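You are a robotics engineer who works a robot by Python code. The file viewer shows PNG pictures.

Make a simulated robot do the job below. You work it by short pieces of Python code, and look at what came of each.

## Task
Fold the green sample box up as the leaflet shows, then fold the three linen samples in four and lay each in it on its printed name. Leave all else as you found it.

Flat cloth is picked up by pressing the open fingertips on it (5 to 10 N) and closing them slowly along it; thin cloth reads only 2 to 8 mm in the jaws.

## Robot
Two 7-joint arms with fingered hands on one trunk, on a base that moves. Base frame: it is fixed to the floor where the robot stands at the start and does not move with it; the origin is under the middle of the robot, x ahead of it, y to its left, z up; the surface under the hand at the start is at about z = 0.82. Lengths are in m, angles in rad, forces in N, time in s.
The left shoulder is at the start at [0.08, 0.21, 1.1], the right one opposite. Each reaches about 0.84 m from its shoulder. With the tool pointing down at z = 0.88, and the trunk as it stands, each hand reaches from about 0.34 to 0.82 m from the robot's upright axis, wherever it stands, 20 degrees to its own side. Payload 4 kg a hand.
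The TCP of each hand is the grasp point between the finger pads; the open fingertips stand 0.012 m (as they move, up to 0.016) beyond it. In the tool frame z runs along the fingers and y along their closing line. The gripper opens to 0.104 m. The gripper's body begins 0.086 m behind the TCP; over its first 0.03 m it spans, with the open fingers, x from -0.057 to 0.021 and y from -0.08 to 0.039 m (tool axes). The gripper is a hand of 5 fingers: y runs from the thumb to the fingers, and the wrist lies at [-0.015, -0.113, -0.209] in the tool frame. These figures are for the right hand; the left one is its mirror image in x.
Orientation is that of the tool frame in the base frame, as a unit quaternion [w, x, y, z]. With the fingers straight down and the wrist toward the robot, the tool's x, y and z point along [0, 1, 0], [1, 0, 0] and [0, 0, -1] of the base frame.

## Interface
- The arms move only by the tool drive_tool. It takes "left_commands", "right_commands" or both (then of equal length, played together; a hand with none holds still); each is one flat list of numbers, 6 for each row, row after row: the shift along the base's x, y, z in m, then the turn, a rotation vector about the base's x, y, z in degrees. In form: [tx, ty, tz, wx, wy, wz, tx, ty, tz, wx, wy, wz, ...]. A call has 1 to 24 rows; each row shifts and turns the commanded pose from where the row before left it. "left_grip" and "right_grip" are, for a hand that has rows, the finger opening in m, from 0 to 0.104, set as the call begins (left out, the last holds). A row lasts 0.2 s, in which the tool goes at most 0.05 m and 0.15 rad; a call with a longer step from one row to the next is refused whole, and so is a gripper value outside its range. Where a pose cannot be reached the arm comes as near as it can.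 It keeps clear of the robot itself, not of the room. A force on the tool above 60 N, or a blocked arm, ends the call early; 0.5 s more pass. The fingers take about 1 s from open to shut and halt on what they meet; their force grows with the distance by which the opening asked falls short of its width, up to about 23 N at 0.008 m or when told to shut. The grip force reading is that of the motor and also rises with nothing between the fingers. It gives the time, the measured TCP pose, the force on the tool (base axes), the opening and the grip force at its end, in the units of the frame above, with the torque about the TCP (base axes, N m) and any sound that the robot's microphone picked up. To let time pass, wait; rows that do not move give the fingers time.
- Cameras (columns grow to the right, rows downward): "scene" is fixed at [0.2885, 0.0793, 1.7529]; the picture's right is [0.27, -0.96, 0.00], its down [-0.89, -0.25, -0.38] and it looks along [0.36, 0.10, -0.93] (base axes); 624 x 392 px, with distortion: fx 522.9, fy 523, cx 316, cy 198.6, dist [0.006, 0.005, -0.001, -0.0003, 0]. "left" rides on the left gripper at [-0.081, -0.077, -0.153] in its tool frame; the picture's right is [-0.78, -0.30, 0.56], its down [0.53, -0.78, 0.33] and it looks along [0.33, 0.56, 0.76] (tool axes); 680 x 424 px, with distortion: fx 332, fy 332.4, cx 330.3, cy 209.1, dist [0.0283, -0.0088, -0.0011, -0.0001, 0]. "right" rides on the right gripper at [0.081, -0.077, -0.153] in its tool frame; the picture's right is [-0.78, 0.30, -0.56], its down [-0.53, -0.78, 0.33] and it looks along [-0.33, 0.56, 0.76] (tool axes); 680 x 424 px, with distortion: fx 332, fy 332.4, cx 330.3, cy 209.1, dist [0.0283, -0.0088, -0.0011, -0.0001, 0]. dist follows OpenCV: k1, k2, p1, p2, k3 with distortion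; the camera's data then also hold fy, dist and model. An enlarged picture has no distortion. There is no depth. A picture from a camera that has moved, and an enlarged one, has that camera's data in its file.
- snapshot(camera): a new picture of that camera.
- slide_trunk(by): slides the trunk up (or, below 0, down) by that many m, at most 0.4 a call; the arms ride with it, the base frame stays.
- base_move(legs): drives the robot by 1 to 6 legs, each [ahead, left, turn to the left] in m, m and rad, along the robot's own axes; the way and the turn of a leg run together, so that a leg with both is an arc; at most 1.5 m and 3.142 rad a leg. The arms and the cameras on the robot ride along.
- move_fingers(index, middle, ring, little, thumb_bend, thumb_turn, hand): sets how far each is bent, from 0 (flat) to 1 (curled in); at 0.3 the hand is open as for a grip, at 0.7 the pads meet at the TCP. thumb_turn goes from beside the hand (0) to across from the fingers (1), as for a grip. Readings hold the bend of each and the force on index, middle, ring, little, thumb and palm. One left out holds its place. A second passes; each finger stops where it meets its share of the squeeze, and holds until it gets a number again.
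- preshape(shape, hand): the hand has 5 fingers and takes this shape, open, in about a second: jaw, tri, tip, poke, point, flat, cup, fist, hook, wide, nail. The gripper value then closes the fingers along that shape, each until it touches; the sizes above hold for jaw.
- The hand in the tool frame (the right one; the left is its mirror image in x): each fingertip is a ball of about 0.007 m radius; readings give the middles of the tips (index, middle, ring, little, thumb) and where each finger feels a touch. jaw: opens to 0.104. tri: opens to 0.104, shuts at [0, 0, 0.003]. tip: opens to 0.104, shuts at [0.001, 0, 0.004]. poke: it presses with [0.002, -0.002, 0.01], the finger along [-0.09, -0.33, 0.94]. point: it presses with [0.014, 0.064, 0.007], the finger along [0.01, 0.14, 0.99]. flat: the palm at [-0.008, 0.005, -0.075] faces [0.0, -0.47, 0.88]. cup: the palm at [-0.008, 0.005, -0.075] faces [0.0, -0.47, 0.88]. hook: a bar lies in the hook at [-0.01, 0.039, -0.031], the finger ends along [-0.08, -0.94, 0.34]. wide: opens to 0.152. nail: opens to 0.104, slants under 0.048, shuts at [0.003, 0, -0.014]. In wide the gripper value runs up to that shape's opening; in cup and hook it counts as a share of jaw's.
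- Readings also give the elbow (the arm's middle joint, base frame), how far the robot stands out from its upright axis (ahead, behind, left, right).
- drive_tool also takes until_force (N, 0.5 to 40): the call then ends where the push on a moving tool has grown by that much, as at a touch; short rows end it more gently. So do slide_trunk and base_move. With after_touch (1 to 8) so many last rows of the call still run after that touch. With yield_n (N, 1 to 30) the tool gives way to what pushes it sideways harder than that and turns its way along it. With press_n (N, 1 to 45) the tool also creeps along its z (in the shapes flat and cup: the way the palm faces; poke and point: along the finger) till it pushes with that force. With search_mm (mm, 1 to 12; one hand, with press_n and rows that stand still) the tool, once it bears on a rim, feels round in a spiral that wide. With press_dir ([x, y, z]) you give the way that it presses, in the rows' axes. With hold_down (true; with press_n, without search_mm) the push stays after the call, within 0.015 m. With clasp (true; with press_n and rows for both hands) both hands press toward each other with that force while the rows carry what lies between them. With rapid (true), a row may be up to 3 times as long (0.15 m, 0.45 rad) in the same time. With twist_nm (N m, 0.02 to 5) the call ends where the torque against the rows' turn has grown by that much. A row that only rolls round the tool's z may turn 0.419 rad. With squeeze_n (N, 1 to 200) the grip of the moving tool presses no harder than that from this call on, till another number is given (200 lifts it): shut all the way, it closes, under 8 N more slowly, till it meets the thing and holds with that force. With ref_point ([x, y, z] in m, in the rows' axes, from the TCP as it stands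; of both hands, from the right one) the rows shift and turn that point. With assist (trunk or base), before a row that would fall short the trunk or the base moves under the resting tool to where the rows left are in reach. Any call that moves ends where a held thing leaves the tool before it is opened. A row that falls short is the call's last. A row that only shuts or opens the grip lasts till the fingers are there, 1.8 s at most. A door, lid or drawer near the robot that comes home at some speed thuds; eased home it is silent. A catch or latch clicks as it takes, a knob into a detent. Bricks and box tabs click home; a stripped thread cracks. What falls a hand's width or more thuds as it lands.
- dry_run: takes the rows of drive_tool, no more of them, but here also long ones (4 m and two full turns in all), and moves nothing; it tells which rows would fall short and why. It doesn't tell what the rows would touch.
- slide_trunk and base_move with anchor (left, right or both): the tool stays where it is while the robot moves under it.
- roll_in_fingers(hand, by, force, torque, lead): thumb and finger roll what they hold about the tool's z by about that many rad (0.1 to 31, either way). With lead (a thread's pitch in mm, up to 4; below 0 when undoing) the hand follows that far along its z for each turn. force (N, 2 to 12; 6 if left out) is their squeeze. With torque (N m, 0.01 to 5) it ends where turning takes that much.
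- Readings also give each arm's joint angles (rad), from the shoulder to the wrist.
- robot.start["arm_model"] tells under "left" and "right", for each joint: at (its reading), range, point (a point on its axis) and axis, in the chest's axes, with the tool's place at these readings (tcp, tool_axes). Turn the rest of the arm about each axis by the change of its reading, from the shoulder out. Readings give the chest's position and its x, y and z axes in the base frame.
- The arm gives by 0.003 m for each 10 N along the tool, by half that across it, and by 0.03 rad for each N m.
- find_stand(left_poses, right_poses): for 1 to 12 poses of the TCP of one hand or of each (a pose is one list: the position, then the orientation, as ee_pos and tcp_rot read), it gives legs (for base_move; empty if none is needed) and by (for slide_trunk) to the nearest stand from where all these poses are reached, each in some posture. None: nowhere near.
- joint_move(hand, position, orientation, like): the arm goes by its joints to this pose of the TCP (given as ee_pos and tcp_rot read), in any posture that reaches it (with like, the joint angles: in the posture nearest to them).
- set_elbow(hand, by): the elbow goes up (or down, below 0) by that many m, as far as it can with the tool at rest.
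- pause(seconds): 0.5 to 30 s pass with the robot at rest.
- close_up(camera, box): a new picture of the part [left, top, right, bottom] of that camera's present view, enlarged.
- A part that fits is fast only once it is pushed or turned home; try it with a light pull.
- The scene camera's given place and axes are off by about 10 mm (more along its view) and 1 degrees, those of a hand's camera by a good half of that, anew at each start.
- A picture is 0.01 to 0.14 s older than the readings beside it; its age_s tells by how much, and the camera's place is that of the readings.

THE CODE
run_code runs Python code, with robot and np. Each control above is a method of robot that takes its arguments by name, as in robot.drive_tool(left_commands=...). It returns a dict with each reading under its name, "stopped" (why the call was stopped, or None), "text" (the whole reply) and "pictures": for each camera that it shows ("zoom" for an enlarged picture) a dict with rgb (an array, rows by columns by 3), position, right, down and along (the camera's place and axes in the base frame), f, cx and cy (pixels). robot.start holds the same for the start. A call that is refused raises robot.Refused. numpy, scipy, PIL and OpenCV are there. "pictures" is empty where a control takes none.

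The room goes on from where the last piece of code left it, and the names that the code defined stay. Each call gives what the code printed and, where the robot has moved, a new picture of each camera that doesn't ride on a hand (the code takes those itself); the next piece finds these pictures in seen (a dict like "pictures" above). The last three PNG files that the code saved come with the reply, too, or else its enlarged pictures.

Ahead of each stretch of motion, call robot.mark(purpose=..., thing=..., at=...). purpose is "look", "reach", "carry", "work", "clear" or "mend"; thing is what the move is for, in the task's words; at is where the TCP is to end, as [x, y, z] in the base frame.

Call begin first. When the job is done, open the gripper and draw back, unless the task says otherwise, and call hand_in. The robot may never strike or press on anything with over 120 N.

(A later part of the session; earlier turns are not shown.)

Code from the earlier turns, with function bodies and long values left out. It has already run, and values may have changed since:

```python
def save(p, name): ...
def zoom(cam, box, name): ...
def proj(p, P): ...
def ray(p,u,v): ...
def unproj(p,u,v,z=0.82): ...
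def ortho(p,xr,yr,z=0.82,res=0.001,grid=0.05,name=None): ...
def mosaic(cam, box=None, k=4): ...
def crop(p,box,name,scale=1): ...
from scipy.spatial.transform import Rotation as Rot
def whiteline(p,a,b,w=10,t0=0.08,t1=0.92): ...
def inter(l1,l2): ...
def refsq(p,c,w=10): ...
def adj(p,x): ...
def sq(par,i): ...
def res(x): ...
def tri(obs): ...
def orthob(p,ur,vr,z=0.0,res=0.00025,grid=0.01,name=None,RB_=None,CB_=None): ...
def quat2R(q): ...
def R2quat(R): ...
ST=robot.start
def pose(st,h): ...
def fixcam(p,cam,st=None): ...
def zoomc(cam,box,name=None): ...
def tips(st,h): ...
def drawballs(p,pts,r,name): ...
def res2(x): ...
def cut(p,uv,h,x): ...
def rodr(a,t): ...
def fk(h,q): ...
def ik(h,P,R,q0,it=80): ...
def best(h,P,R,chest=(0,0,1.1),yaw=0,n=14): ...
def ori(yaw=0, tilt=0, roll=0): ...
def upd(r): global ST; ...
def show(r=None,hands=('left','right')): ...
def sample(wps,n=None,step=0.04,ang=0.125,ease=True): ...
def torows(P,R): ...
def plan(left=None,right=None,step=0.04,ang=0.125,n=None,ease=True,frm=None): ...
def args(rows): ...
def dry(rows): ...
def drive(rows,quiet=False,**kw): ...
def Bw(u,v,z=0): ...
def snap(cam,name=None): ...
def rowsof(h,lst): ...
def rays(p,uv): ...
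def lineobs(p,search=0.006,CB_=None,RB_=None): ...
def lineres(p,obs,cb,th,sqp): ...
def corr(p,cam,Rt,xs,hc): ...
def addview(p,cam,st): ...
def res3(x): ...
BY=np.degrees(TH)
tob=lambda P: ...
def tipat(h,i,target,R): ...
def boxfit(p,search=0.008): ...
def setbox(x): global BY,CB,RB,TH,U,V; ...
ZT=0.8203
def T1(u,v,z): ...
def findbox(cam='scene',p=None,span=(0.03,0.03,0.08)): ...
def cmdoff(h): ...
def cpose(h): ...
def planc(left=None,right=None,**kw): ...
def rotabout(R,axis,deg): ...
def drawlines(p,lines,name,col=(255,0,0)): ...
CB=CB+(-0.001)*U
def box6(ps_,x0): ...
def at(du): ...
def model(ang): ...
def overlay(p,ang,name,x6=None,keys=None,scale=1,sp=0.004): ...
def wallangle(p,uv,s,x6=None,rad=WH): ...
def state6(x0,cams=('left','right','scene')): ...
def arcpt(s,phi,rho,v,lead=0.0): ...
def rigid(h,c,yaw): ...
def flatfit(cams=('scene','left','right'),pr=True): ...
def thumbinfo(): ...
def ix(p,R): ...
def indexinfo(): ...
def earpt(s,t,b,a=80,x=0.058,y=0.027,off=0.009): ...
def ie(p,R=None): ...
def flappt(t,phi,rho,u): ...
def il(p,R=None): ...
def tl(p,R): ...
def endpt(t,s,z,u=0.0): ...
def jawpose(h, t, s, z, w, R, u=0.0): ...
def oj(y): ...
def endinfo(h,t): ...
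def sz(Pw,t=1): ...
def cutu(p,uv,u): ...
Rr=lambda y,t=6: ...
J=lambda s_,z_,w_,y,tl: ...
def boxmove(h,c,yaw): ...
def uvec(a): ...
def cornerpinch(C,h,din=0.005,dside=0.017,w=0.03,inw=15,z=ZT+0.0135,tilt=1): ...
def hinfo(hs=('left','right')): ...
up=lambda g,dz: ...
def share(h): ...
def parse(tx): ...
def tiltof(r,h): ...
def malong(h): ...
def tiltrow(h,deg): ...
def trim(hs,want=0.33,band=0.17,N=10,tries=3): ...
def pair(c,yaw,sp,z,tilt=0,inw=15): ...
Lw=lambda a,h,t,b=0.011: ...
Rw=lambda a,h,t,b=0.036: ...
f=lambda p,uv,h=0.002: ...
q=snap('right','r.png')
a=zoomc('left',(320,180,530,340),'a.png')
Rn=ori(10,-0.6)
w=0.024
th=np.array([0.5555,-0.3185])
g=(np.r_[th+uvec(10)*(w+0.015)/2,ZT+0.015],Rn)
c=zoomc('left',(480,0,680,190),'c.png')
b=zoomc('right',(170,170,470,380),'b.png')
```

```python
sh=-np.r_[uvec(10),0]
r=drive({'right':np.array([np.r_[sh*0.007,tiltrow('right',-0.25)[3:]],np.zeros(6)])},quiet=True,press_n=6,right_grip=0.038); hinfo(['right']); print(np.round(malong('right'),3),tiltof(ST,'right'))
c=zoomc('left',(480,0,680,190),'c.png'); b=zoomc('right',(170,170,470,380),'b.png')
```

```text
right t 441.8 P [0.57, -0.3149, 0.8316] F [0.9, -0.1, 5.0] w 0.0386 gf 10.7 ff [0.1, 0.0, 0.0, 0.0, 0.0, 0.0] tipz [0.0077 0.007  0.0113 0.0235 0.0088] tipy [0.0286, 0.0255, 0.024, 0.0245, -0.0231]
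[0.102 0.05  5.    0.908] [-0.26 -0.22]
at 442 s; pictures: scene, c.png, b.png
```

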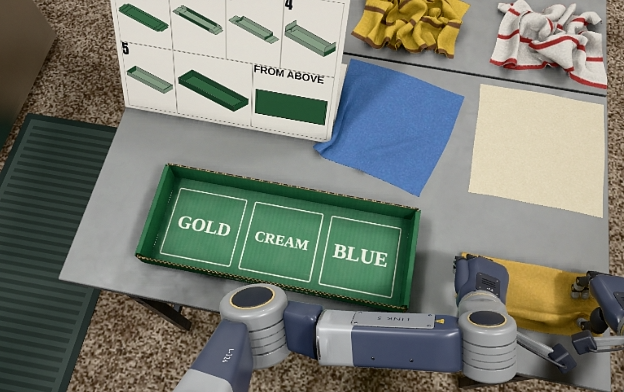

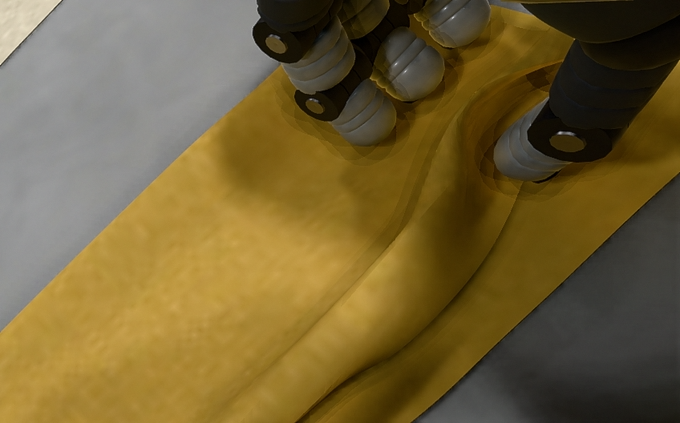

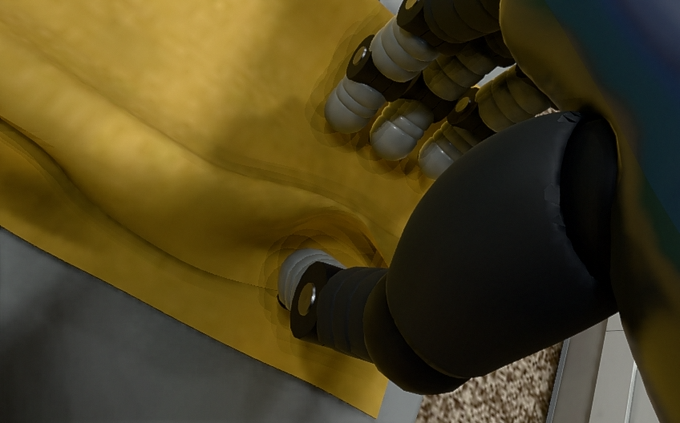

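```python
r=drive({'right':np.array([np.r_[sh*0.005,tiltrow('right',0.5)[3:]],np.r_[sh*0.005,0,0,0],np.zeros(6)])},quiet=True,press_n=3.5,right_grip=0.056); hinfo(['right']); print(np.round(malong('right'),3),tiltof(ST,'right'))
c=zoomc('left',(480,0,680,190),'c.png'); b=zoomc('right',(170,170,470,380),'b.png')
```

```text
right t 443.4 P [0.5601, -0.3167, 0.8329] F [-0.1, 0.8, 3.2] w 0.059 gf 0.1 ff [0.0, 0.1, 0.0, 0.0, 0.0, 0.0] tipz [0.0084 0.0081 0.0128 0.0244 0.0099] tipy [0.0344, 0.0411, 0.0351, 0.0368, -0.0369]
[0.134 0.075 3.2   1.061] [-0.01 -0.16]
at 443 s; pictures: scene, c.png, b.png
```

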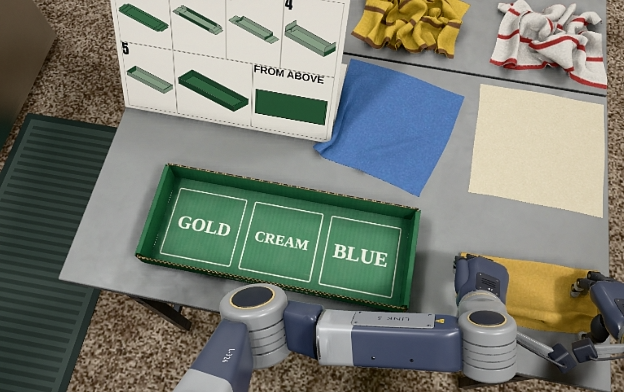

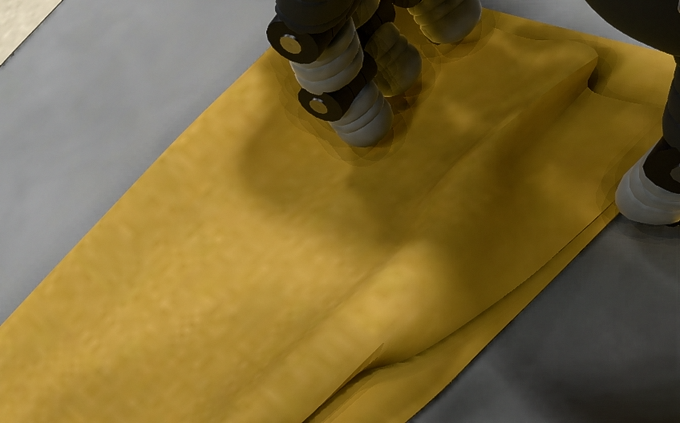

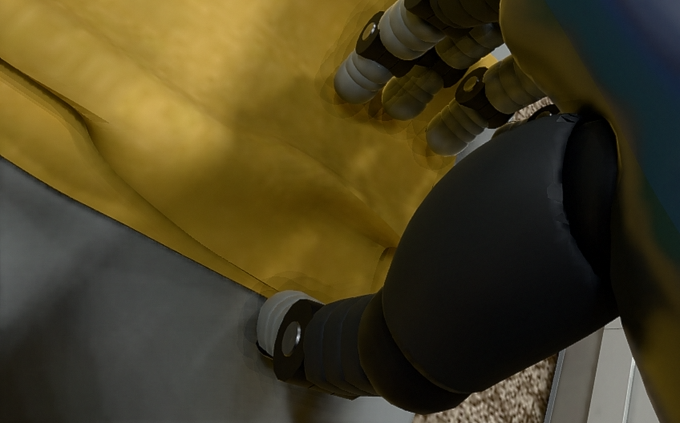

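```python
PL,RL=pose(ST,'left'); PR,RR=pose(ST,'right')
yw=6.5; e1=uvec(yw); e2=uvec(yw+90); mid=np.array([0.515,-0.2375])
def stag(mid,yw,a0,a1,h,roll=0,dy=0):
    return (np.r_[mid+uvec(yw)*a0,ZT+h],ori(yw-90+dy,0,roll)),(np.r_[mid+uvec(yw)*a1,ZT+h],ori(yw+90-dy,0,roll))
def longrows(h,W):
    W=[cpose(h)]+W; return torows(np.array([w[0] for w in W]),Rot.from_matrix([w[1] for w in W]))
for a0,a1 in[(0.02,0.112),(0.03,0.11),(0.04,0.105)]:
    A,B=stag(mid,yw,a0,a1,0.015)
    rl=longrows('left',[(np.array([0.52,-0.13,ZT+0.07]),ori(-45)),(A[0]+[0,0.04,0.04],A[1]),A])
    rr=longrows('right',[(np.array([0.59,-0.32,ZT+0.06]),ori(50)),(B[0]+[0,-0.04,0.04],B[1]),B])
    d=robot.dry_run(**args({'left':rl,'right':rr})); print(a0,a1,d['text'])
```

```text
0.02 0.112 every row is in reach
left fingertips at the last pose, as now bent (base frame): [[0.532, -0.26, 0.832], [0.549, -0.259, 0.832], [0.566, -0.257, 0.836], [0.58, -0.258, 0.848], [0.532, -0.209, 0.833]]
right fingertips at the last pose, as now bent (base frame): [[0.617, -0.19, 0.831], [0.633, -0.184, 0.831], [0.65, -0.187, 0.835], [0.665, -0.183, 0.847], [0.63, -0.261, 0.833]]
0.03 0.11 every row is in reach
left fingertips at the last pose, as now bent (base frame): [[0.542, -0.259, 0.832], [0.559, -0.257, 0.832], [0.575, -0.256, 0.836], [0.59, -0.257, 0.848], [0.542, -0.208, 0.833]]
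right fingertips at the last pose, as now bent (base frame): [[0.615, -0.191, 0.831], [0.631, -0.184, 0.831], [0.648, -0.187, 0.835], [0.663, -0.183, 0.847], [0.628, -0.262, 0.833]]
0.04 0.105 every row is in reach
left fingertips at the last pose, as now bent (base frame): [[0.552, -0.258, 0.832], [0.568, -0.256, 0.832], [0.585, -0.254, 0.836], [0.6, -0.256, 0.848], [0.552, -0.207, 0.833]]
right fingertips at the last pose, as now bent (base frame): [[0.61, -0.191, 0.831], [0.626, -0.184, 0.831], [0.643, -0.188, 0.835], [0.658, -0.184, 0.847], [0.623, -0.262, 0.833]]
at 443 s; pictures: scene
```

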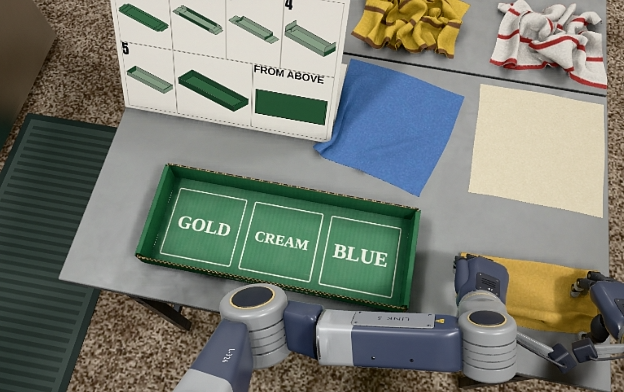

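```python
A=(np.array([0.538,-0.231,ZT+0.0165]),ori(-84.5,-0.2,0)); B=(np.array([0.627,-0.2235,ZT+0.0165]),ori(95.5,-0.2,0))
# which roll leans the near hand toward the robot?
for rl_ in(3,-3): print(rl_,ori(-84.5,0,rl_)[:,2].round(3))
wl=[(np.array([0.527,-0.128,ZT+0.062]),ori(-30)),(np.array([0.53,-0.15,ZT+0.06]),ori(-66)),(A[0]+[-0.004,0.035,0.036],A[1]),up(A,0.02)]
wr=[(PR+[0.005,0,0.03],ori(18)),(np.array([0.61,-0.305,ZT+0.06]),ori(66)),(B[0]+[0.006,-0.035,0.036],B[1]),up(B,0.02)]
r=drive(rowsof('right',[(0,0,0.008)]),quiet=True)
rows=plan(left=wl,right=wr,step=0.035)
d=dry(rows)
if 'fall short' not in d['text']:
    robot.mark(purpose='reach',thing='middle line of the half-folded gold linen sample',at=B[0].round(4).tolist())
    r=drive(rows,quiet=True,left_grip=0.045,right_grip=0.045); hinfo()
    print(ST['left_joint angles'],ST['right_joint angles'],tiltof(ST,'left'),tiltof(ST,'right'))
l=snap('left','l.png'); q=snap('right','r.png'); z=zoomc('scene',(430,210,624,380),'z.png')
```

```text
3 [ 0.052  0.005 -0.999]
-3 [-0.052 -0.005 -0.999]
DRY 15 rows: every row is in reach
left fingertips at the last pose, as now bent (base frame): [[0.534, -0.256, 0.853], [0.551, -0.255, 0.853], [0.568, -0.253, 0.857], [0.582, -0.255, 0.869], [0.535, -0.205, 0.854]]
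right fingertips at the last pose, as now bent (base frame): [[0.617, -0.19, 0.854], [0.634, -0.188, 0.854], [0.651, -0.186, 0.858], [0.666, -0.183, 0.869], [0.63, -0.26, 0.855]]
left t 447.6 P [0.5357, -0.231, 0.8551] F [0.5, -0.1, -0.2] w 0.0437 gf 0.0 ff [0.0, 0.0, 0.0, 0.0, 0.0, 0.0] tipz [0.0309 0.0306 0.0344 0.0467 0.0317] tipy [0.0299, 0.0301, 0.0306, 0.0327, -0.0309]
right t 447.6 P [0.6266, -0.2239, 0.8593] F [0.9, -0.6, -0.2] w 0.045 gf 0.0 ff [0.0, 0.0, 0.0, 0.1, 0.0, 0.0] tipz [0.0349 0.0351 0.0377 0.0505 0.0366] tipy [0.0293, 0.0302, 0.0309, 0.032, -0.0318]
[-0.257, 1.025, -1.157, 0.976, 1.155, -0.963, -0.44] [0.422, 0.829, -0.379, 0.946, 0.93, -1.824, -1.644] [0. 0.] [0.01 0.11]
at 448 s; pictures: scene, l.png, r.png, z.png
```

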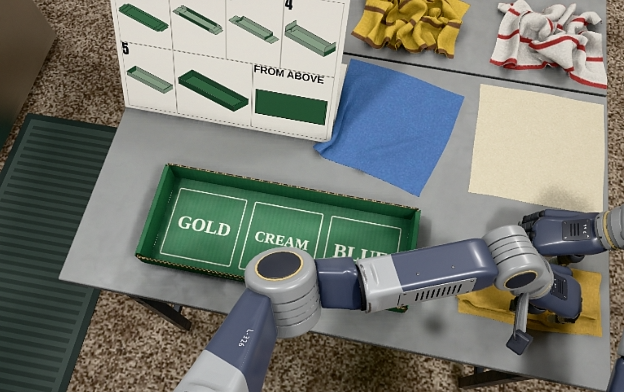

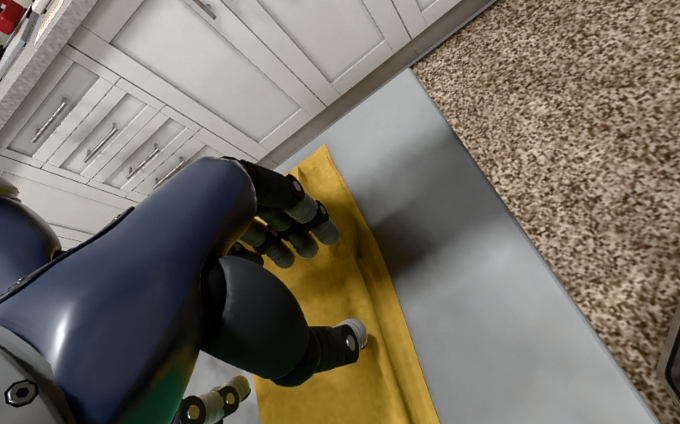

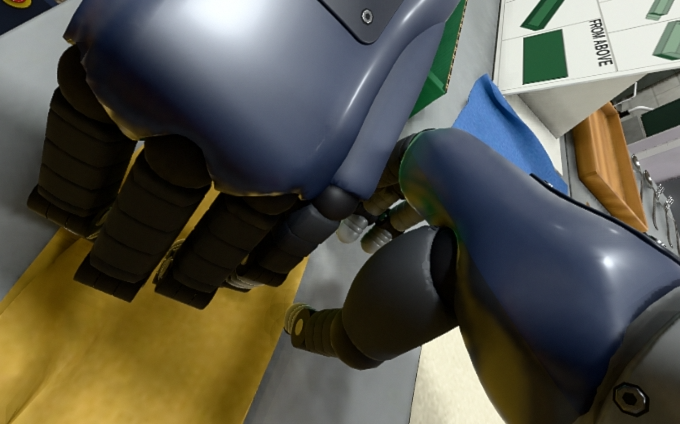

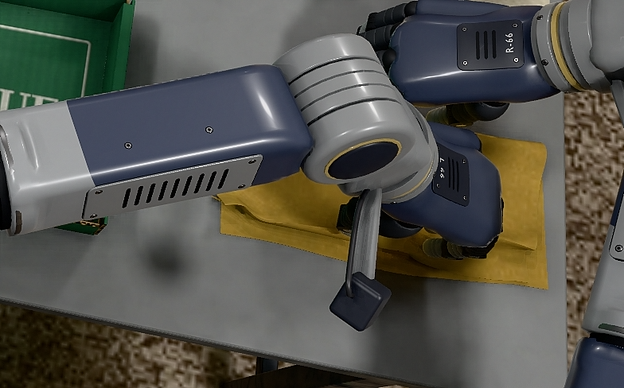

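```python
for uv in [(240,420),(275,340),(303,265)]: print('crease',np.round(unproj(q,*uv,ZT+.003),4))
for uv in [(325,144),(437,420),(375,240)]: print('low edge',np.round(unproj(l,*uv,ZT+.001),4))
for uv in [(257,420)]: print('crease L',np.round(unproj(l,*uv,ZT+.003),4))
for uv in [(220,234),(549,289),(548,144)]: print('scene',np.round(unproj(z,*uv,ZT+.002),4))
print(tips(ST,'left').round(4)); print(tips(ST,'right').round(4))
```

```text
crease [ 0.6385 -0.3024  0.8233]
crease [ 0.6363 -0.262   0.8233]
crease [ 0.6307 -0.2139  0.8233]
low edge [ 0.5325 -0.3539  0.8213]
low edge [ 0.5149 -0.151   0.8213]
low edge [ 0.5165 -0.2542  0.8213]
crease L [ 0.6354 -0.1728  0.8233]
scene [ 0.5098 -0.1156  0.8223]
scene [ 0.5331 -0.3584  0.8223]
scene [ 0.645  -0.3511  0.8223]
[[ 0.5326 -0.2614  0.8512]
 [ 0.5497 -0.2599  0.8509]
 [ 0.5665 -0.2587  0.8547]
 [ 0.5805 -0.2594  0.867 ]
 [ 0.5327 -0.2002  0.852 ]]
[[ 0.6177 -0.1954  0.8552]
 [ 0.6341 -0.1928  0.8554]
 [ 0.6513 -0.1903  0.858 ]
 [ 0.6668 -0.1876  0.8708]
 [ 0.6294 -0.2556  0.8569]]
at 448 s; pictures: none, as the robot has not moved
```

```python
A=(np.array([0.5365,-0.231,ZT+0.0155]),ori(-84.5,-0.3,0)); B=(np.array([0.6248,-0.2235,ZT+0.0150]),ori(95.5,-0.3,0))
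r=drive(plan(left=[A],right=[B],step=0.013),quiet=True); hinfo()
r=drive({h:np.zeros((2,6)) for h in('left','right')},quiet=True,press_n=9); hinfo()
trim(['left','right'],want=0.42,band=0.24,N=9)
a=zoomc('left',(220,170,520,380),'a.png'); b=zoomc('right',(170,170,470,380),'b.png')
```

```text
left t 448.6 P [0.539, -0.2301, 0.8369] F [-0.6, -0.9, 0.6] w 0.0438 gf 0.1 ff [0.0, 0.0, 0.0, 0.1, 0.0, 0.0] tipz [0.0126 0.0123 0.0161 0.0284 0.0136] tipy [0.0299, 0.0301, 0.0306, 0.0327, -0.0309]
right t 448.6 P [0.625, -0.2229, 0.8336] F [-0.2, -0.4, 0.0] w 0.045 gf 0.0 ff [0.0, 0.0, 0.1, 0.0, 0.0, 0.1] tipz [0.009  0.0092 0.0118 0.0246 0.0112] tipy [0.0293, 0.0302, 0.0309, 0.032, -0.0318]
left t 449.2 P [0.5381, -0.2318, 0.8342] F [-0.5, 0.3, 5.8] w 0.0439 gf 0.0 ff [0.0, 0.0, 0.0, 0.0, 0.1, 0.0] tipz [0.0099 0.0096 0.0134 0.0257 0.0109] tipy [0.0299, 0.0301, 0.0306, 0.0327, -0.0309]
right t 449.2 P [0.625, -0.2227, 0.832] F [0.3, -0.4, 9.9] w 0.0453 gf 0.0 ff [0.0, 0.0, 0.0, 0.1, 0.0, 0.0] tipz [0.0075 0.0077 0.0105 0.0233 0.0094] tipy [0.0293, 0.0302, 0.0309, 0.032, -0.0318]
  trim left share 0.03 F 5.8 d 0.0609 tilt [-0.11  0.01] -> -0.49
  trim right share 0.76 F 9.9 d 0.0616 tilt [-0.24 -0.22] -> 0.49
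  trim left share 0.33 F 8.1 d 0.0604 tilt [-0.58 -0.09] -> 0.00
  trim right share 0.84 F 10.0 d 0.0616 tilt [-0.02 -0.34] -> 0.62
  trim left share 0.65 F 8.6 d 0.0604 tilt [-0.12 -0.11] -> 0.00
  trim right share 0.01 F 9.0 d 0.0622 tilt [ 0.56 -0.37] -> -0.82
  after left [0.001 0.06  7.5   0.502]
  after right [0.063 0.062 8.1   0.625]
at 451 s; pictures: scene, a.png, b.png
```

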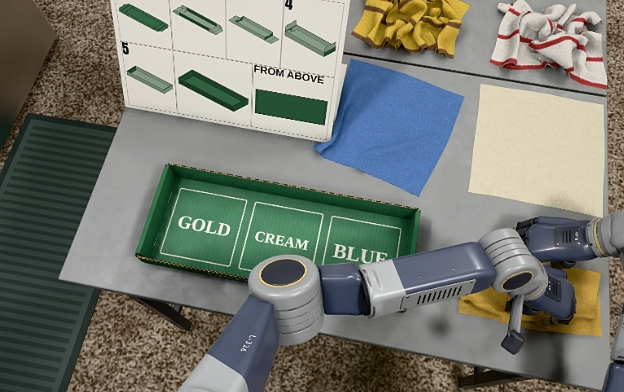

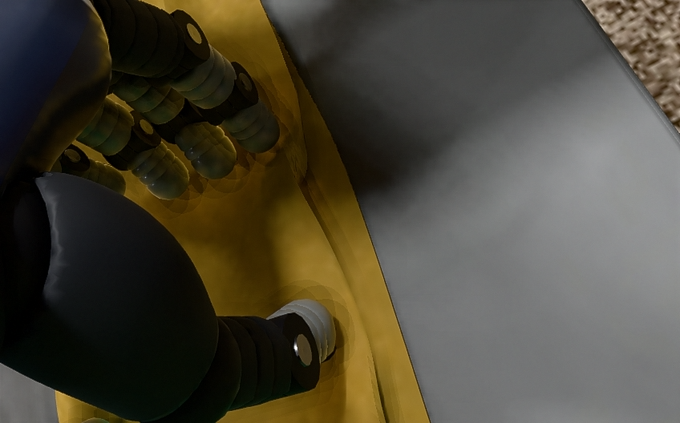

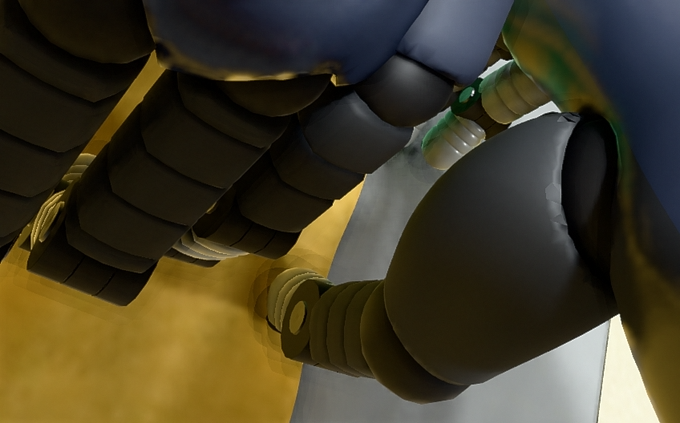

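```python
robot.mark(purpose='work',thing='middle line of the gold linen sample (pinch)',at=B[0].round(4).tolist())
def closeto(hs,w,dt=None,N=9,sq=6,n=2):
    rows={h:np.array([tiltrow(h,(dt or {}).get(h,0))]+[[0]*6]*(n-1),float) for h in hs}
    drive(rows,quiet=True,press_n=N,squeeze_n=sq,**{h+'_grip':w for h in hs}); hinfo(hs)
    for h in hs: print('  ',h,np.round(malong(h),3),tiltof(ST,h))
closeto(['left','right'],0.033,{'left':0.3,'right':0.4})
a=zoomc('left',(220,170,520,380),'a.png'); b=zoomc('right',(170,170,470,380),'b.png'); z=zoomc('scene',(430,210,624,380),'z.png')
```

```text
left t 452.3 P [0.5398, -0.2315, 0.8327] F [-0.2, -1.0, 8.5] w 0.0339 gf 6.2 ff [0.0, 0.0, 0.1, 0.0, 0.0, 0.0] tipz [0.0094 0.0095 0.0118 0.0249 0.0113] tipy [0.0214, 0.0237, 0.0198, 0.0233, -0.0176]
right t 452.3 P [0.6256, -0.2218, 0.8316] F [0.0, 0.9, 7.5] w 0.0357 gf 6.0 ff [0.1, 0.0, 0.0, 0.0, 0.0, 0.0] tipz [0.0084 0.0086 0.0109 0.0236 0.0097] tipy [0.023, 0.0234, 0.0197, 0.0236, -0.0188]
   left [0.062 0.04  8.5   0.682] [-0.12 -0.11]
   right [0.064 0.042 7.5   0.704] [ 0.57 -0.14]
at 453 s; pictures: scene, a.png, b.png, z.png
```

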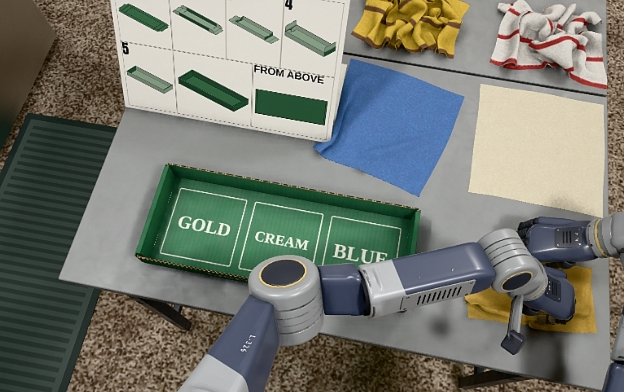

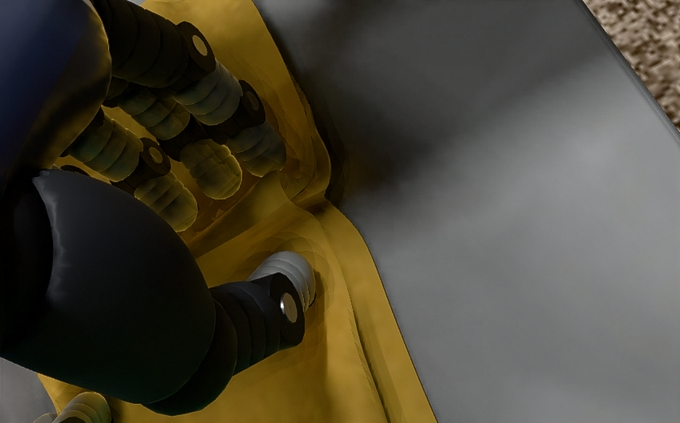

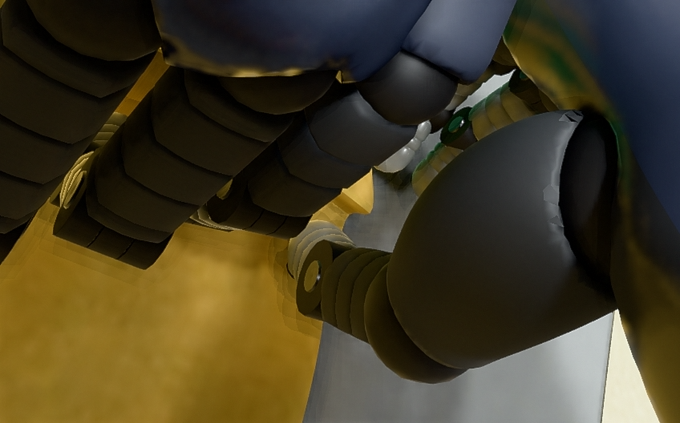

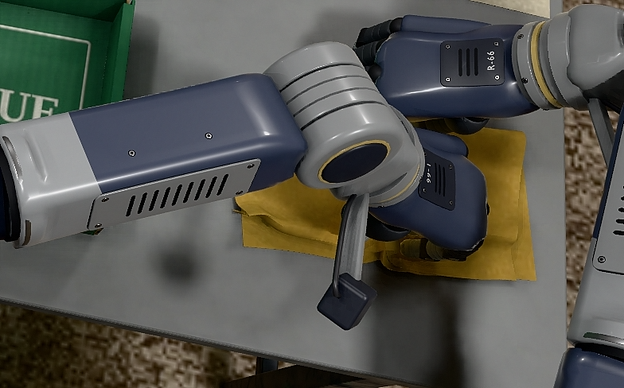

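```python
closeto(['left','right'],0.020,{'left':0.4,'right':0.4})
a0=zoomc('left',(220,170,520,380),'a0.png')
closeto(['left','right'],0.0,None,N=8,sq=12,n=3)
a=zoomc('left',(220,170,520,380),'a.png'); z=zoomc('scene',(430,210,624,380),'z.png')
```

```text
left t 453.6 P [0.5394, -0.2312, 0.8323] F [0.4, -0.5, 6.9] w 0.0242 gf 6.0 ff [0.1, 0.0, 0.1, 0.0, 0.1, 0.0] tipz [0.0092 0.0091 0.0121 0.0239 0.0105] tipy [0.016, 0.0175, 0.0148, 0.0166, -0.0127]
right t 453.6 P [0.6256, -0.2223, 0.8318] F [-0.4, 0.2, 10.0] w 0.0236 gf 6.0 ff [0.1, 0.0, 0.0, 0.1, 0.1, 0.0] tipz [0.0091 0.0079 0.0116 0.0241 0.01  ] tipy [0.018, 0.0174, 0.0154, 0.0173, -0.0139]
   left [0.076 0.029 6.9   0.875] [ 0.33 -0.24]
   right [-0.059  0.032 10.     0.315] [ 0.45 -0.14]
left t 454.9 P [0.5395, -0.2314, 0.8323] F [-0.4, -0.5, 8.6] w 0.0147 gf 12.2 ff [0.0, 0.0, 0.0, 0.0, 0.1, 0.1] tipz [0.0093 0.0101 0.0122 0.0235 0.0118] tipy [0.012, 0.0115, 0.0091, 0.0106, -0.0059]
right t 454.9 P [0.6251, -0.2216, 0.8317] F [-0.2, 1.5, 8.3] w 0.0102 gf 12.3 ff [0.0, 0.0, 0.0, 0.1, 0.0, 0.0] tipz [0.0078 0.0086 0.0108 0.0242 0.0109] tipy [0.0099, 0.0089, 0.0076, 0.0105, -0.006]
   left [0.043 0.018 8.6   0.782] [ 0.45 -0.14]
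   right [0.082 0.015 8.3   1.138] [ 1.02 -0.28]
at 455 s; pictures: scene, a0.png, a.png, z.png
```

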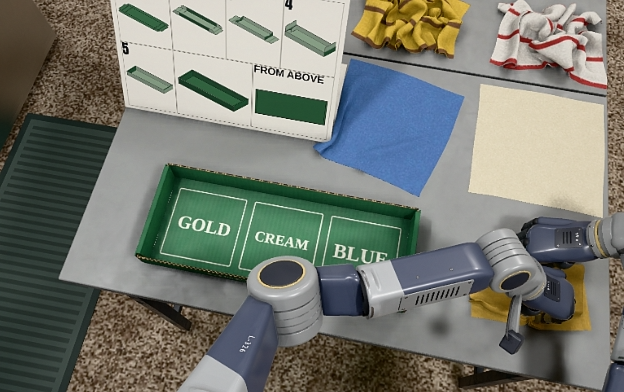

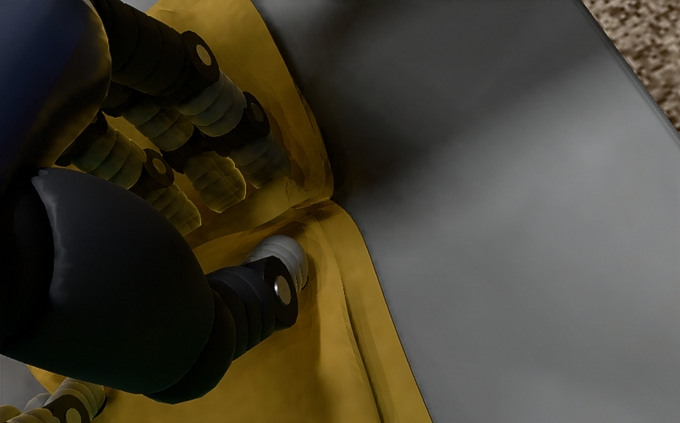

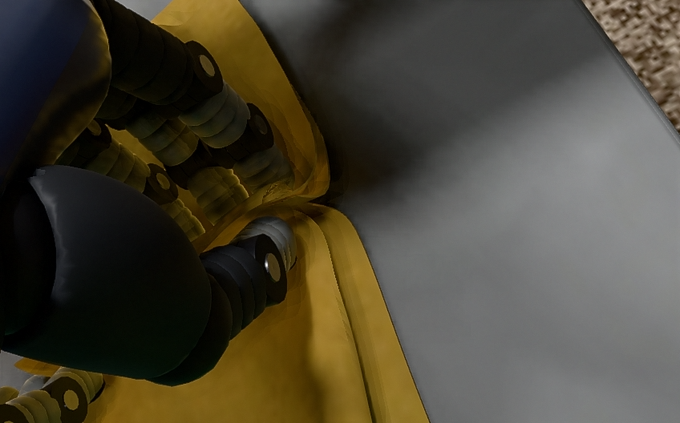

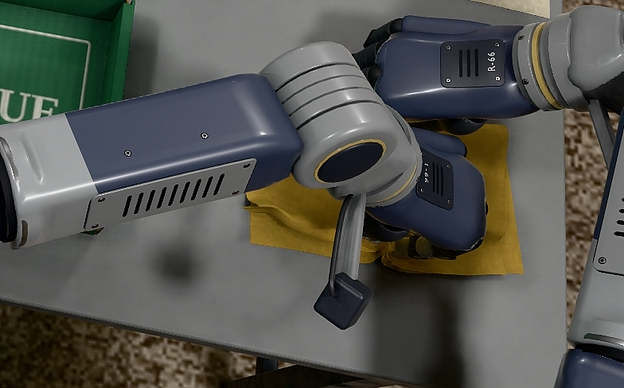

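```python
def rigid(c,yaw,z,ref):
    # move both hands as one: ref=(centre, yaw, poses) -> new centre c, yaw, height z
    c0,y0,Pl,Pr=ref; Rz=Rot.from_euler('z',yaw-y0,degrees=True).as_matrix()
    return [(np.r_[c[0],c[1],z]+Rz@(P-c0),Rz@R) for P,R in(Pl,Pr)]
def mkref():
    Pl,Pr=pose(ST,'left'),pose(ST,'right'); c0=(Pl[0]+Pr[0])/2; d=Pr[0]-Pl[0]
    return c0,np.degrees(np.arctan2(d[1],d[0])),Pl,Pr
ref=mkref(); print(ref[0],ref[1])
c0=ref[0]; tgt=Bw(0.004,0.02,0)[:2]-[0,0.17]
W=[rigid(c0,ref[1],ZT+0.05,ref),rigid(c0+[0,0.005,0],ref[1],ZT+0.115,ref),rigid((0.572,-0.15),5.5,ZT+0.168,ref),rigid((0.565,-0.06),4.5,ZT+0.18,ref),rigid(tgt,BY,ZT+0.178,ref)]
rows=plan(left=[w[0] for w in W],right=[w[1] for w in W],step=0.028)
d=dry(rows)
rows1=plan(left=[w[0] for w in W[:2]],right=[w[1] for w in W[:2]],step=0.022); d1=dry(rows1)
```

```text
[ 0.5823 -0.2265  0.832 ] 6.531128012615096
DRY 16 rows: every row is in reach
left fingertips at the last pose, as now bent (base frame): [[0.509, 0.051, 0.989], [0.526, 0.052, 0.99], [0.543, 0.056, 0.992], [0.557, 0.054, 1.004], [0.515, 0.07, 0.992]]
right fingertips at the last pose, as now bent (base frame): [[0.595, 0.077, 0.989], [0.611, 0.077, 0.99], [0.628, 0.076, 0.991], [0.643, 0.079, 1.004], [0.6, 0.063, 0.992]]
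DRY 6 rows: every row is in reach
left fingertips at the last pose, as now bent (base frame): [[0.534, -0.238, 0.927], [0.551, -0.237, 0.928], [0.568, -0.232, 0.93], [0.582, -0.233, 0.942], [0.54, -0.22, 0.93]]
right fingertips at the last pose, as now bent (base frame): [[0.619, -0.208, 0.927], [0.635, -0.208, 0.928], [0.652, -0.208, 0.929], [0.667, -0.205, 0.942], [0.624, -0.223, 0.929]]
at 455 s; pictures: scene
```

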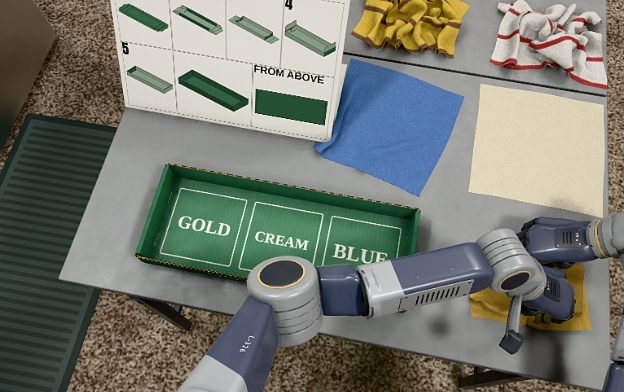

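```python
robot.mark(purpose='carry',thing='gold linen sample, folded in four',at=Bw(0.047,0.17,0.046).round(4).tolist())
W1=[rigid(c0,ref[1],ZT+0.05,ref),rigid(c0+[0,0.006,0],ref[1],ZT+0.128,ref)]
r=drive(plan(left=[w[0] for w in W1],right=[w[1] for w in W1],step=0.02),quiet=True); hinfo()
l=snap('left','l.png'); q=snap('right','r.png')
```

```text
left t 456.9 P [0.5407, -0.2244, 0.944] F [-0.1, 0.2, -0.8] w 0.0081 gf 12.1 ff [0.0, 0.0, 0.0, 0.0, 0.0, 0.0] tipz [0.1204 0.1194 0.123  0.1359 0.1217] tipy [0.0121, 0.0119, 0.0073, 0.0077, -0.005]
right t 456.9 P [0.6241, -0.218, 0.9433] F [0.3, 0.3, -0.1] w 0.0073 gf 12.2 ff [0.0, 0.0, 0.1, 0.0, 0.0, 0.1] tipz [0.1194 0.1197 0.1225 0.135  0.1212] tipy [0.0099, 0.0063, 0.0056, 0.0074, -0.0053]
at 458 s; pictures: scene, l.png, r.png
```

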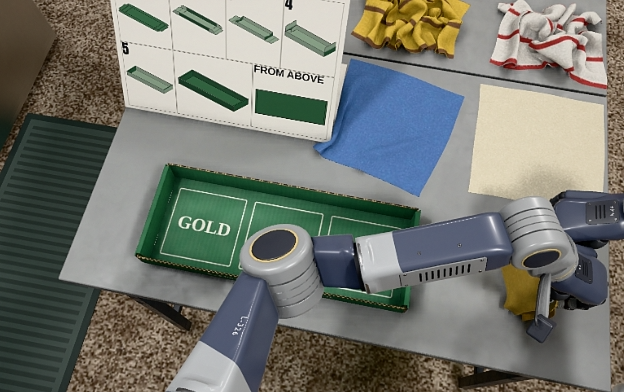

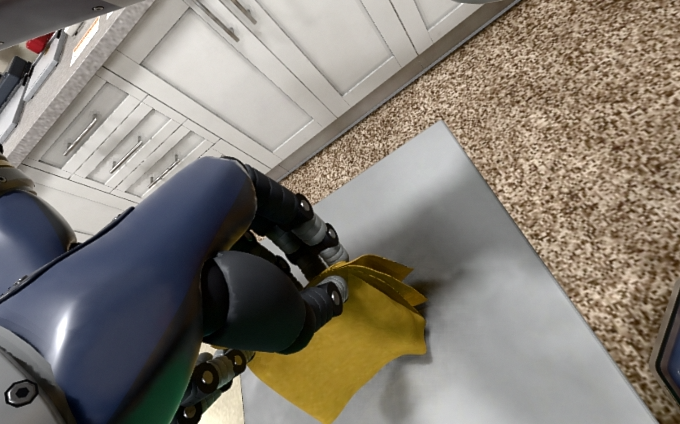

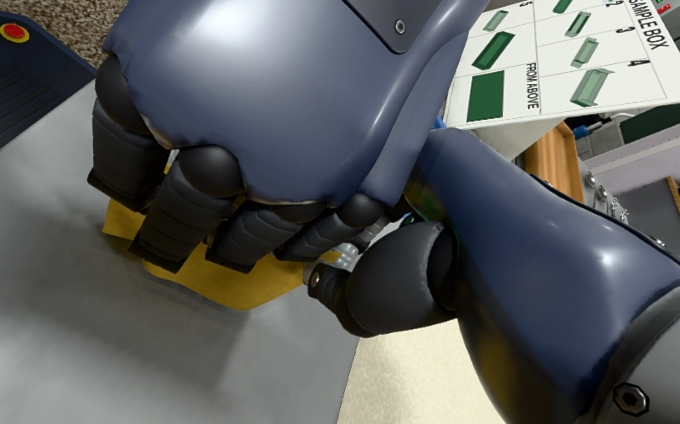

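```python
a=zoomc('left',(230,240,450,424),'a.png'); b=zoomc('right',(80,170,330,330),'b.png'); z=zoomc('scene',(480,240,590,345),'z.png')
```

```text
at 458 s; pictures: a.png, b.png, z.png
```

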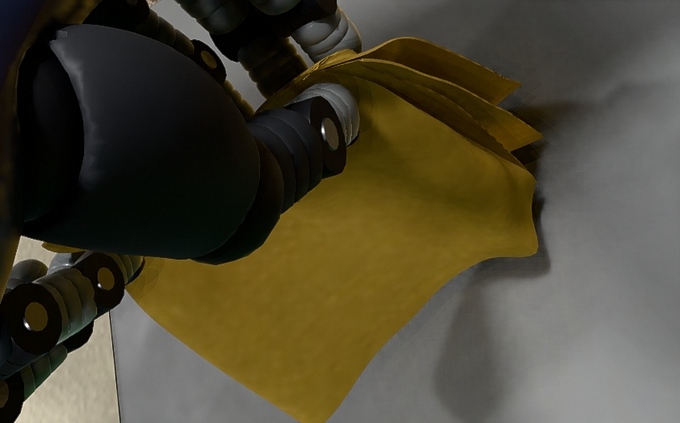

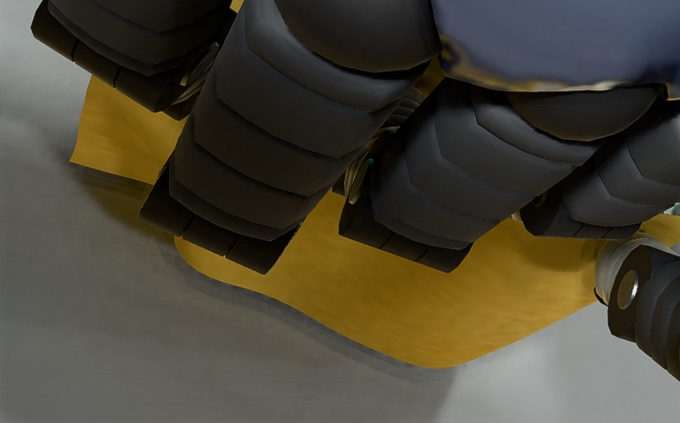

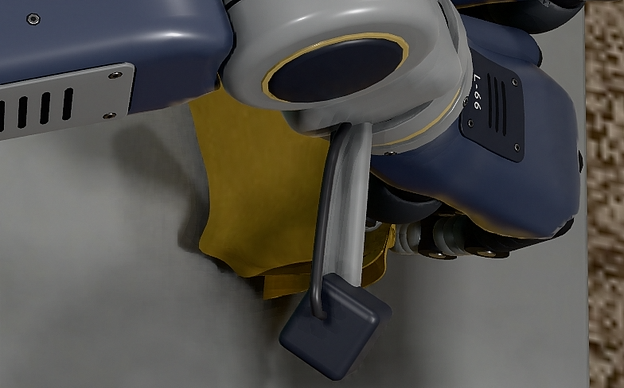

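```python
tgt=Bw(0.004,0.035,0)[:2]-[0,0.17]
W=[rigid((0.574,-0.16),5.5,ZT+0.176,ref),rigid((0.567,-0.07),4.5,ZT+0.188,ref),rigid(tgt,BY,ZT+0.186,ref)]
rows=plan(left=[w[0] for w in W],right=[w[1] for w in W],step=0.03)
d=dry(rows)
if 'fall short' not in d['text']:
    r=drive(rows,quiet=True); hinfo()
    if not r['stopped']:
        r=upd(robot.base_move(legs=[[0.0,0.17,-0.008]])); print(r['stopped'],r['robot x, y, heading']); hinfo()
l=snap('left','l.png'); q=snap('right','r.png')
print(tob(np.array([ST['left_ee_pos'],ST['right_ee_pos']])).round(4))
```

```text
DRY 12 rows: every row is in reach
left fingertips at the last pose, as now bent (base frame): [[0.507, 0.066, 1.001], [0.524, 0.067, 1.001], [0.541, 0.074, 1.005], [0.555, 0.073, 1.017], [0.513, 0.083, 1.004]]
right fingertips at the last pose, as now bent (base frame): [[0.594, 0.095, 1.002], [0.61, 0.093, 1.002], [0.628, 0.091, 1.004], [0.643, 0.094, 1.018], [0.6, 0.08, 1.004]]
left t 461.3 P [0.5113, 0.0776, 1.006] F [0.2, 0.4, -0.5] w 0.006 gf 11.3 ff [0.0, 0.1, 0.0, 0.0, 0.1, 0.1] tipz [0.1813 0.1812 0.1854 0.197  0.1836] tipy [0.0115, 0.0115, 0.0048, 0.0072, -0.005]
right t 461.3 P [0.5994, 0.0849, 1.0064] F [0.3, 0.0, -0.9] w 0.0073 gf 11.7 ff [0.0, 0.0, 0.0, 0.0, 0.0, 0.0] tipz [0.1826 0.1829 0.1858 0.1985 0.1843] tipy [0.0099, 0.0063, 0.0056, 0.0074, -0.0053]
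None [0.0937, 0.1698, -0.003]
left t 463.4 P [0.5127, 0.247, 1.0053] F [0.6, 1.0, 0.4] w 0.006 gf 11.9 ff [0.0, 0.0, 0.0, 0.0, 0.0, 0.0] tipz [0.1805 0.1805 0.1848 0.1966 0.183 ] tipy [0.0115, 0.0115, 0.0048, 0.0072, -0.005]
right t 463.4 P [0.5996, 0.2543, 1.0061] F [0.3, 0.4, -0.2] w 0.0073 gf 11.8 ff [0.0, 0.0, 0.1, 0.0, 0.0, 0.1] tipz [0.1822 0.1826 0.1855 0.1981 0.184 ] tipy [0.0099, 0.0063, 0.0056, 0.0074, -0.0053]
[[-0.0403  0.0344  0.1825]
 [ 0.0469  0.0357  0.1833]]
at 464 s; pictures: scene, l.png, r.png
```

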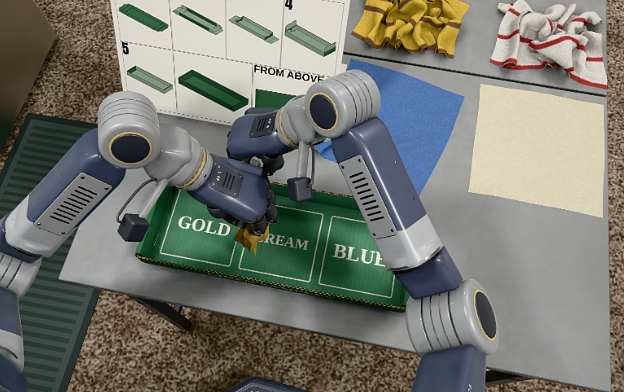

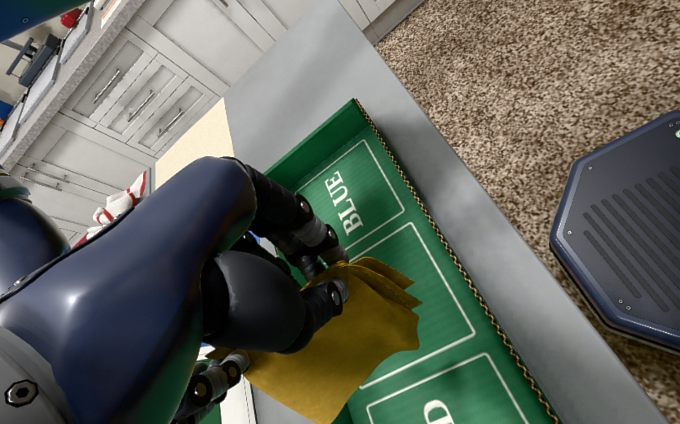

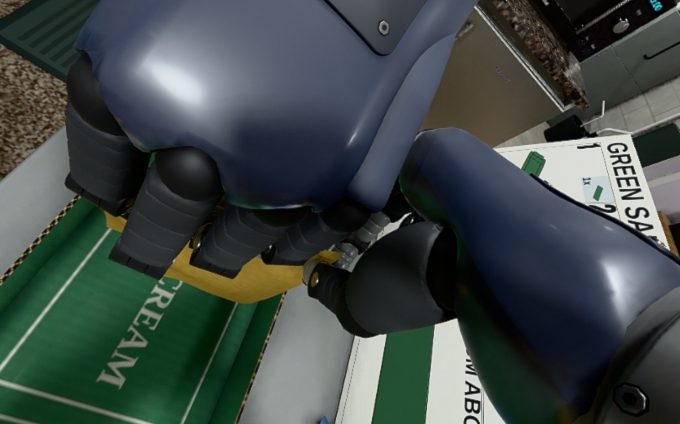

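```python
ref=mkref(); print(ref[1])
def bpair(v,h,u=0.0025,dyaw=0): 
    P=Bw(u,v,h); return rigid(P[:2],BY+dyaw,P[2],ref)
W=[bpair(0.040,0.128),bpair(0.07,0.108),bpair(0.11,0.09),bpair(0.143,0.068),bpair(0.164,0.050)]
rows=plan(left=[w[0] for w in W],right=[w[1] for w in W],step=0.018)
d=dry(rows)
if 'fall short' not in d['text']:
    r=drive(rows,quiet=True); hinfo()
l=snap('left','l.png'); q=snap('right','r.png'); z=zoomc('scene',(130,150,300,290),'z.png')
print(tob(tips(ST,'left')).round(4),tob(tips(ST,'right')).round(4))
```

```text
4.801835233930184
DRY 13 rows: every row is in reach
left fingertips at the last pose, as now bent (base frame): [[0.497, 0.364, 0.869], [0.514, 0.364, 0.869], [0.531, 0.371, 0.873], [0.545, 0.369, 0.885], [0.504, 0.38, 0.872]]
right fingertips at the last pose, as now bent (base frame): [[0.585, 0.392, 0.871], [0.601, 0.389, 0.871], [0.619, 0.388, 0.874], [0.634, 0.39, 0.887], [0.59, 0.377, 0.873]]
left t 467.1 P [0.5031, 0.3746, 0.8709] F [0.6, -0.2, -0.9] w 0.006 gf 12.1 ff [0.1, 0.1, 0.1, 0.1, 0.0, 0.1] tipz [0.0461 0.046  0.0503 0.062  0.0486] tipy [0.0115, 0.0115, 0.0048, 0.0072, -0.005]
right t 467.1 P [0.5918, 0.3819, 0.8729] F [-0.1, -0.9, 0.3] w 0.0073 gf 11.2 ff [0.1, 0.0, 0.0, 0.1, 0.1, 0.0] tipz [0.049  0.0494 0.0523 0.065  0.0508] tipy [0.0099, 0.0063, 0.0056, 0.0074, -0.0053]
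[[-0.0473  0.1511  0.0436]
 [-0.0306  0.1504  0.0435]
 [-0.0133  0.1563  0.0478]
 [-0.0002  0.1534  0.0595]
 [-0.0398  0.1673  0.0461]] [[0.0422 0.1737 0.0465]
 [0.0584 0.1694 0.0469]
 [0.0759 0.168  0.0498]
 [0.0912 0.169  0.0625]
 [0.0471 0.1583 0.0483]]
at 467 s; pictures: scene, l.png, r.png, z.png
```

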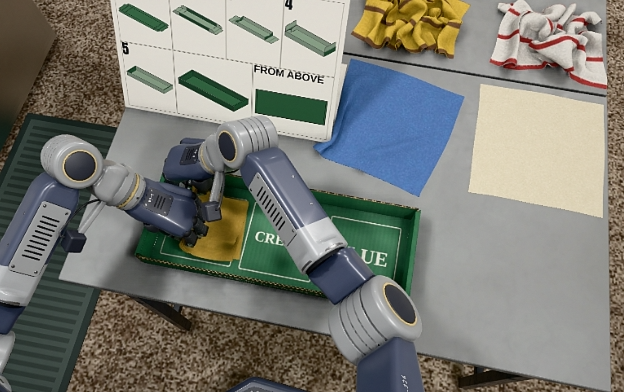

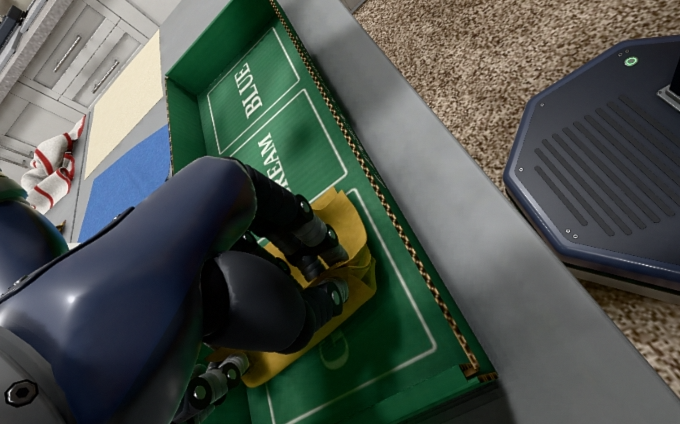

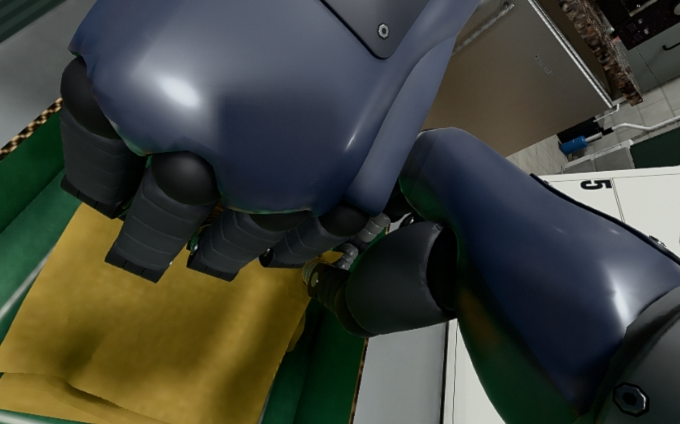

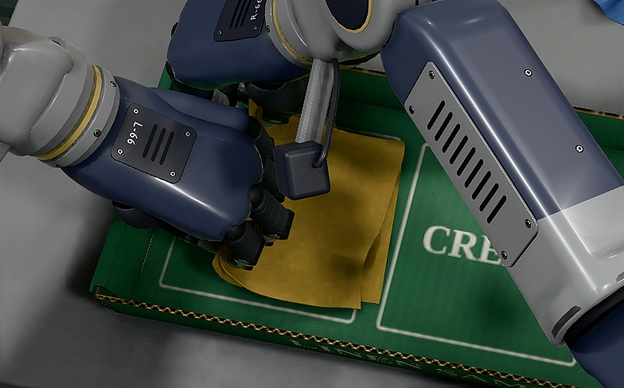

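```python
for uv,h in [((404,141),.003),((380,303),.002),((361,308),.006),((398,175),.006),((270,298),.004),((345,130),.004)]: print(uv,tob(unproj(z,*uv,CB[2]+h)).round(4))
a=zoomc('left',(230,170,450,400),'a.png'); b=zoomc('right',(0,200,350,424),'b.png')
```

```text
(404, 141) [0.0622 0.0767 0.003 ]
(380, 303) [-0.0497  0.0652  0.002 ]
(361, 308) [-0.0562  0.0755  0.006 ]
(398, 175) [0.0367 0.0742 0.006 ]
(270, 298) [-0.0605  0.135   0.004 ]
(345, 130) [0.0619 0.1174 0.004 ]
at 467 s; pictures: a.png, b.png
```

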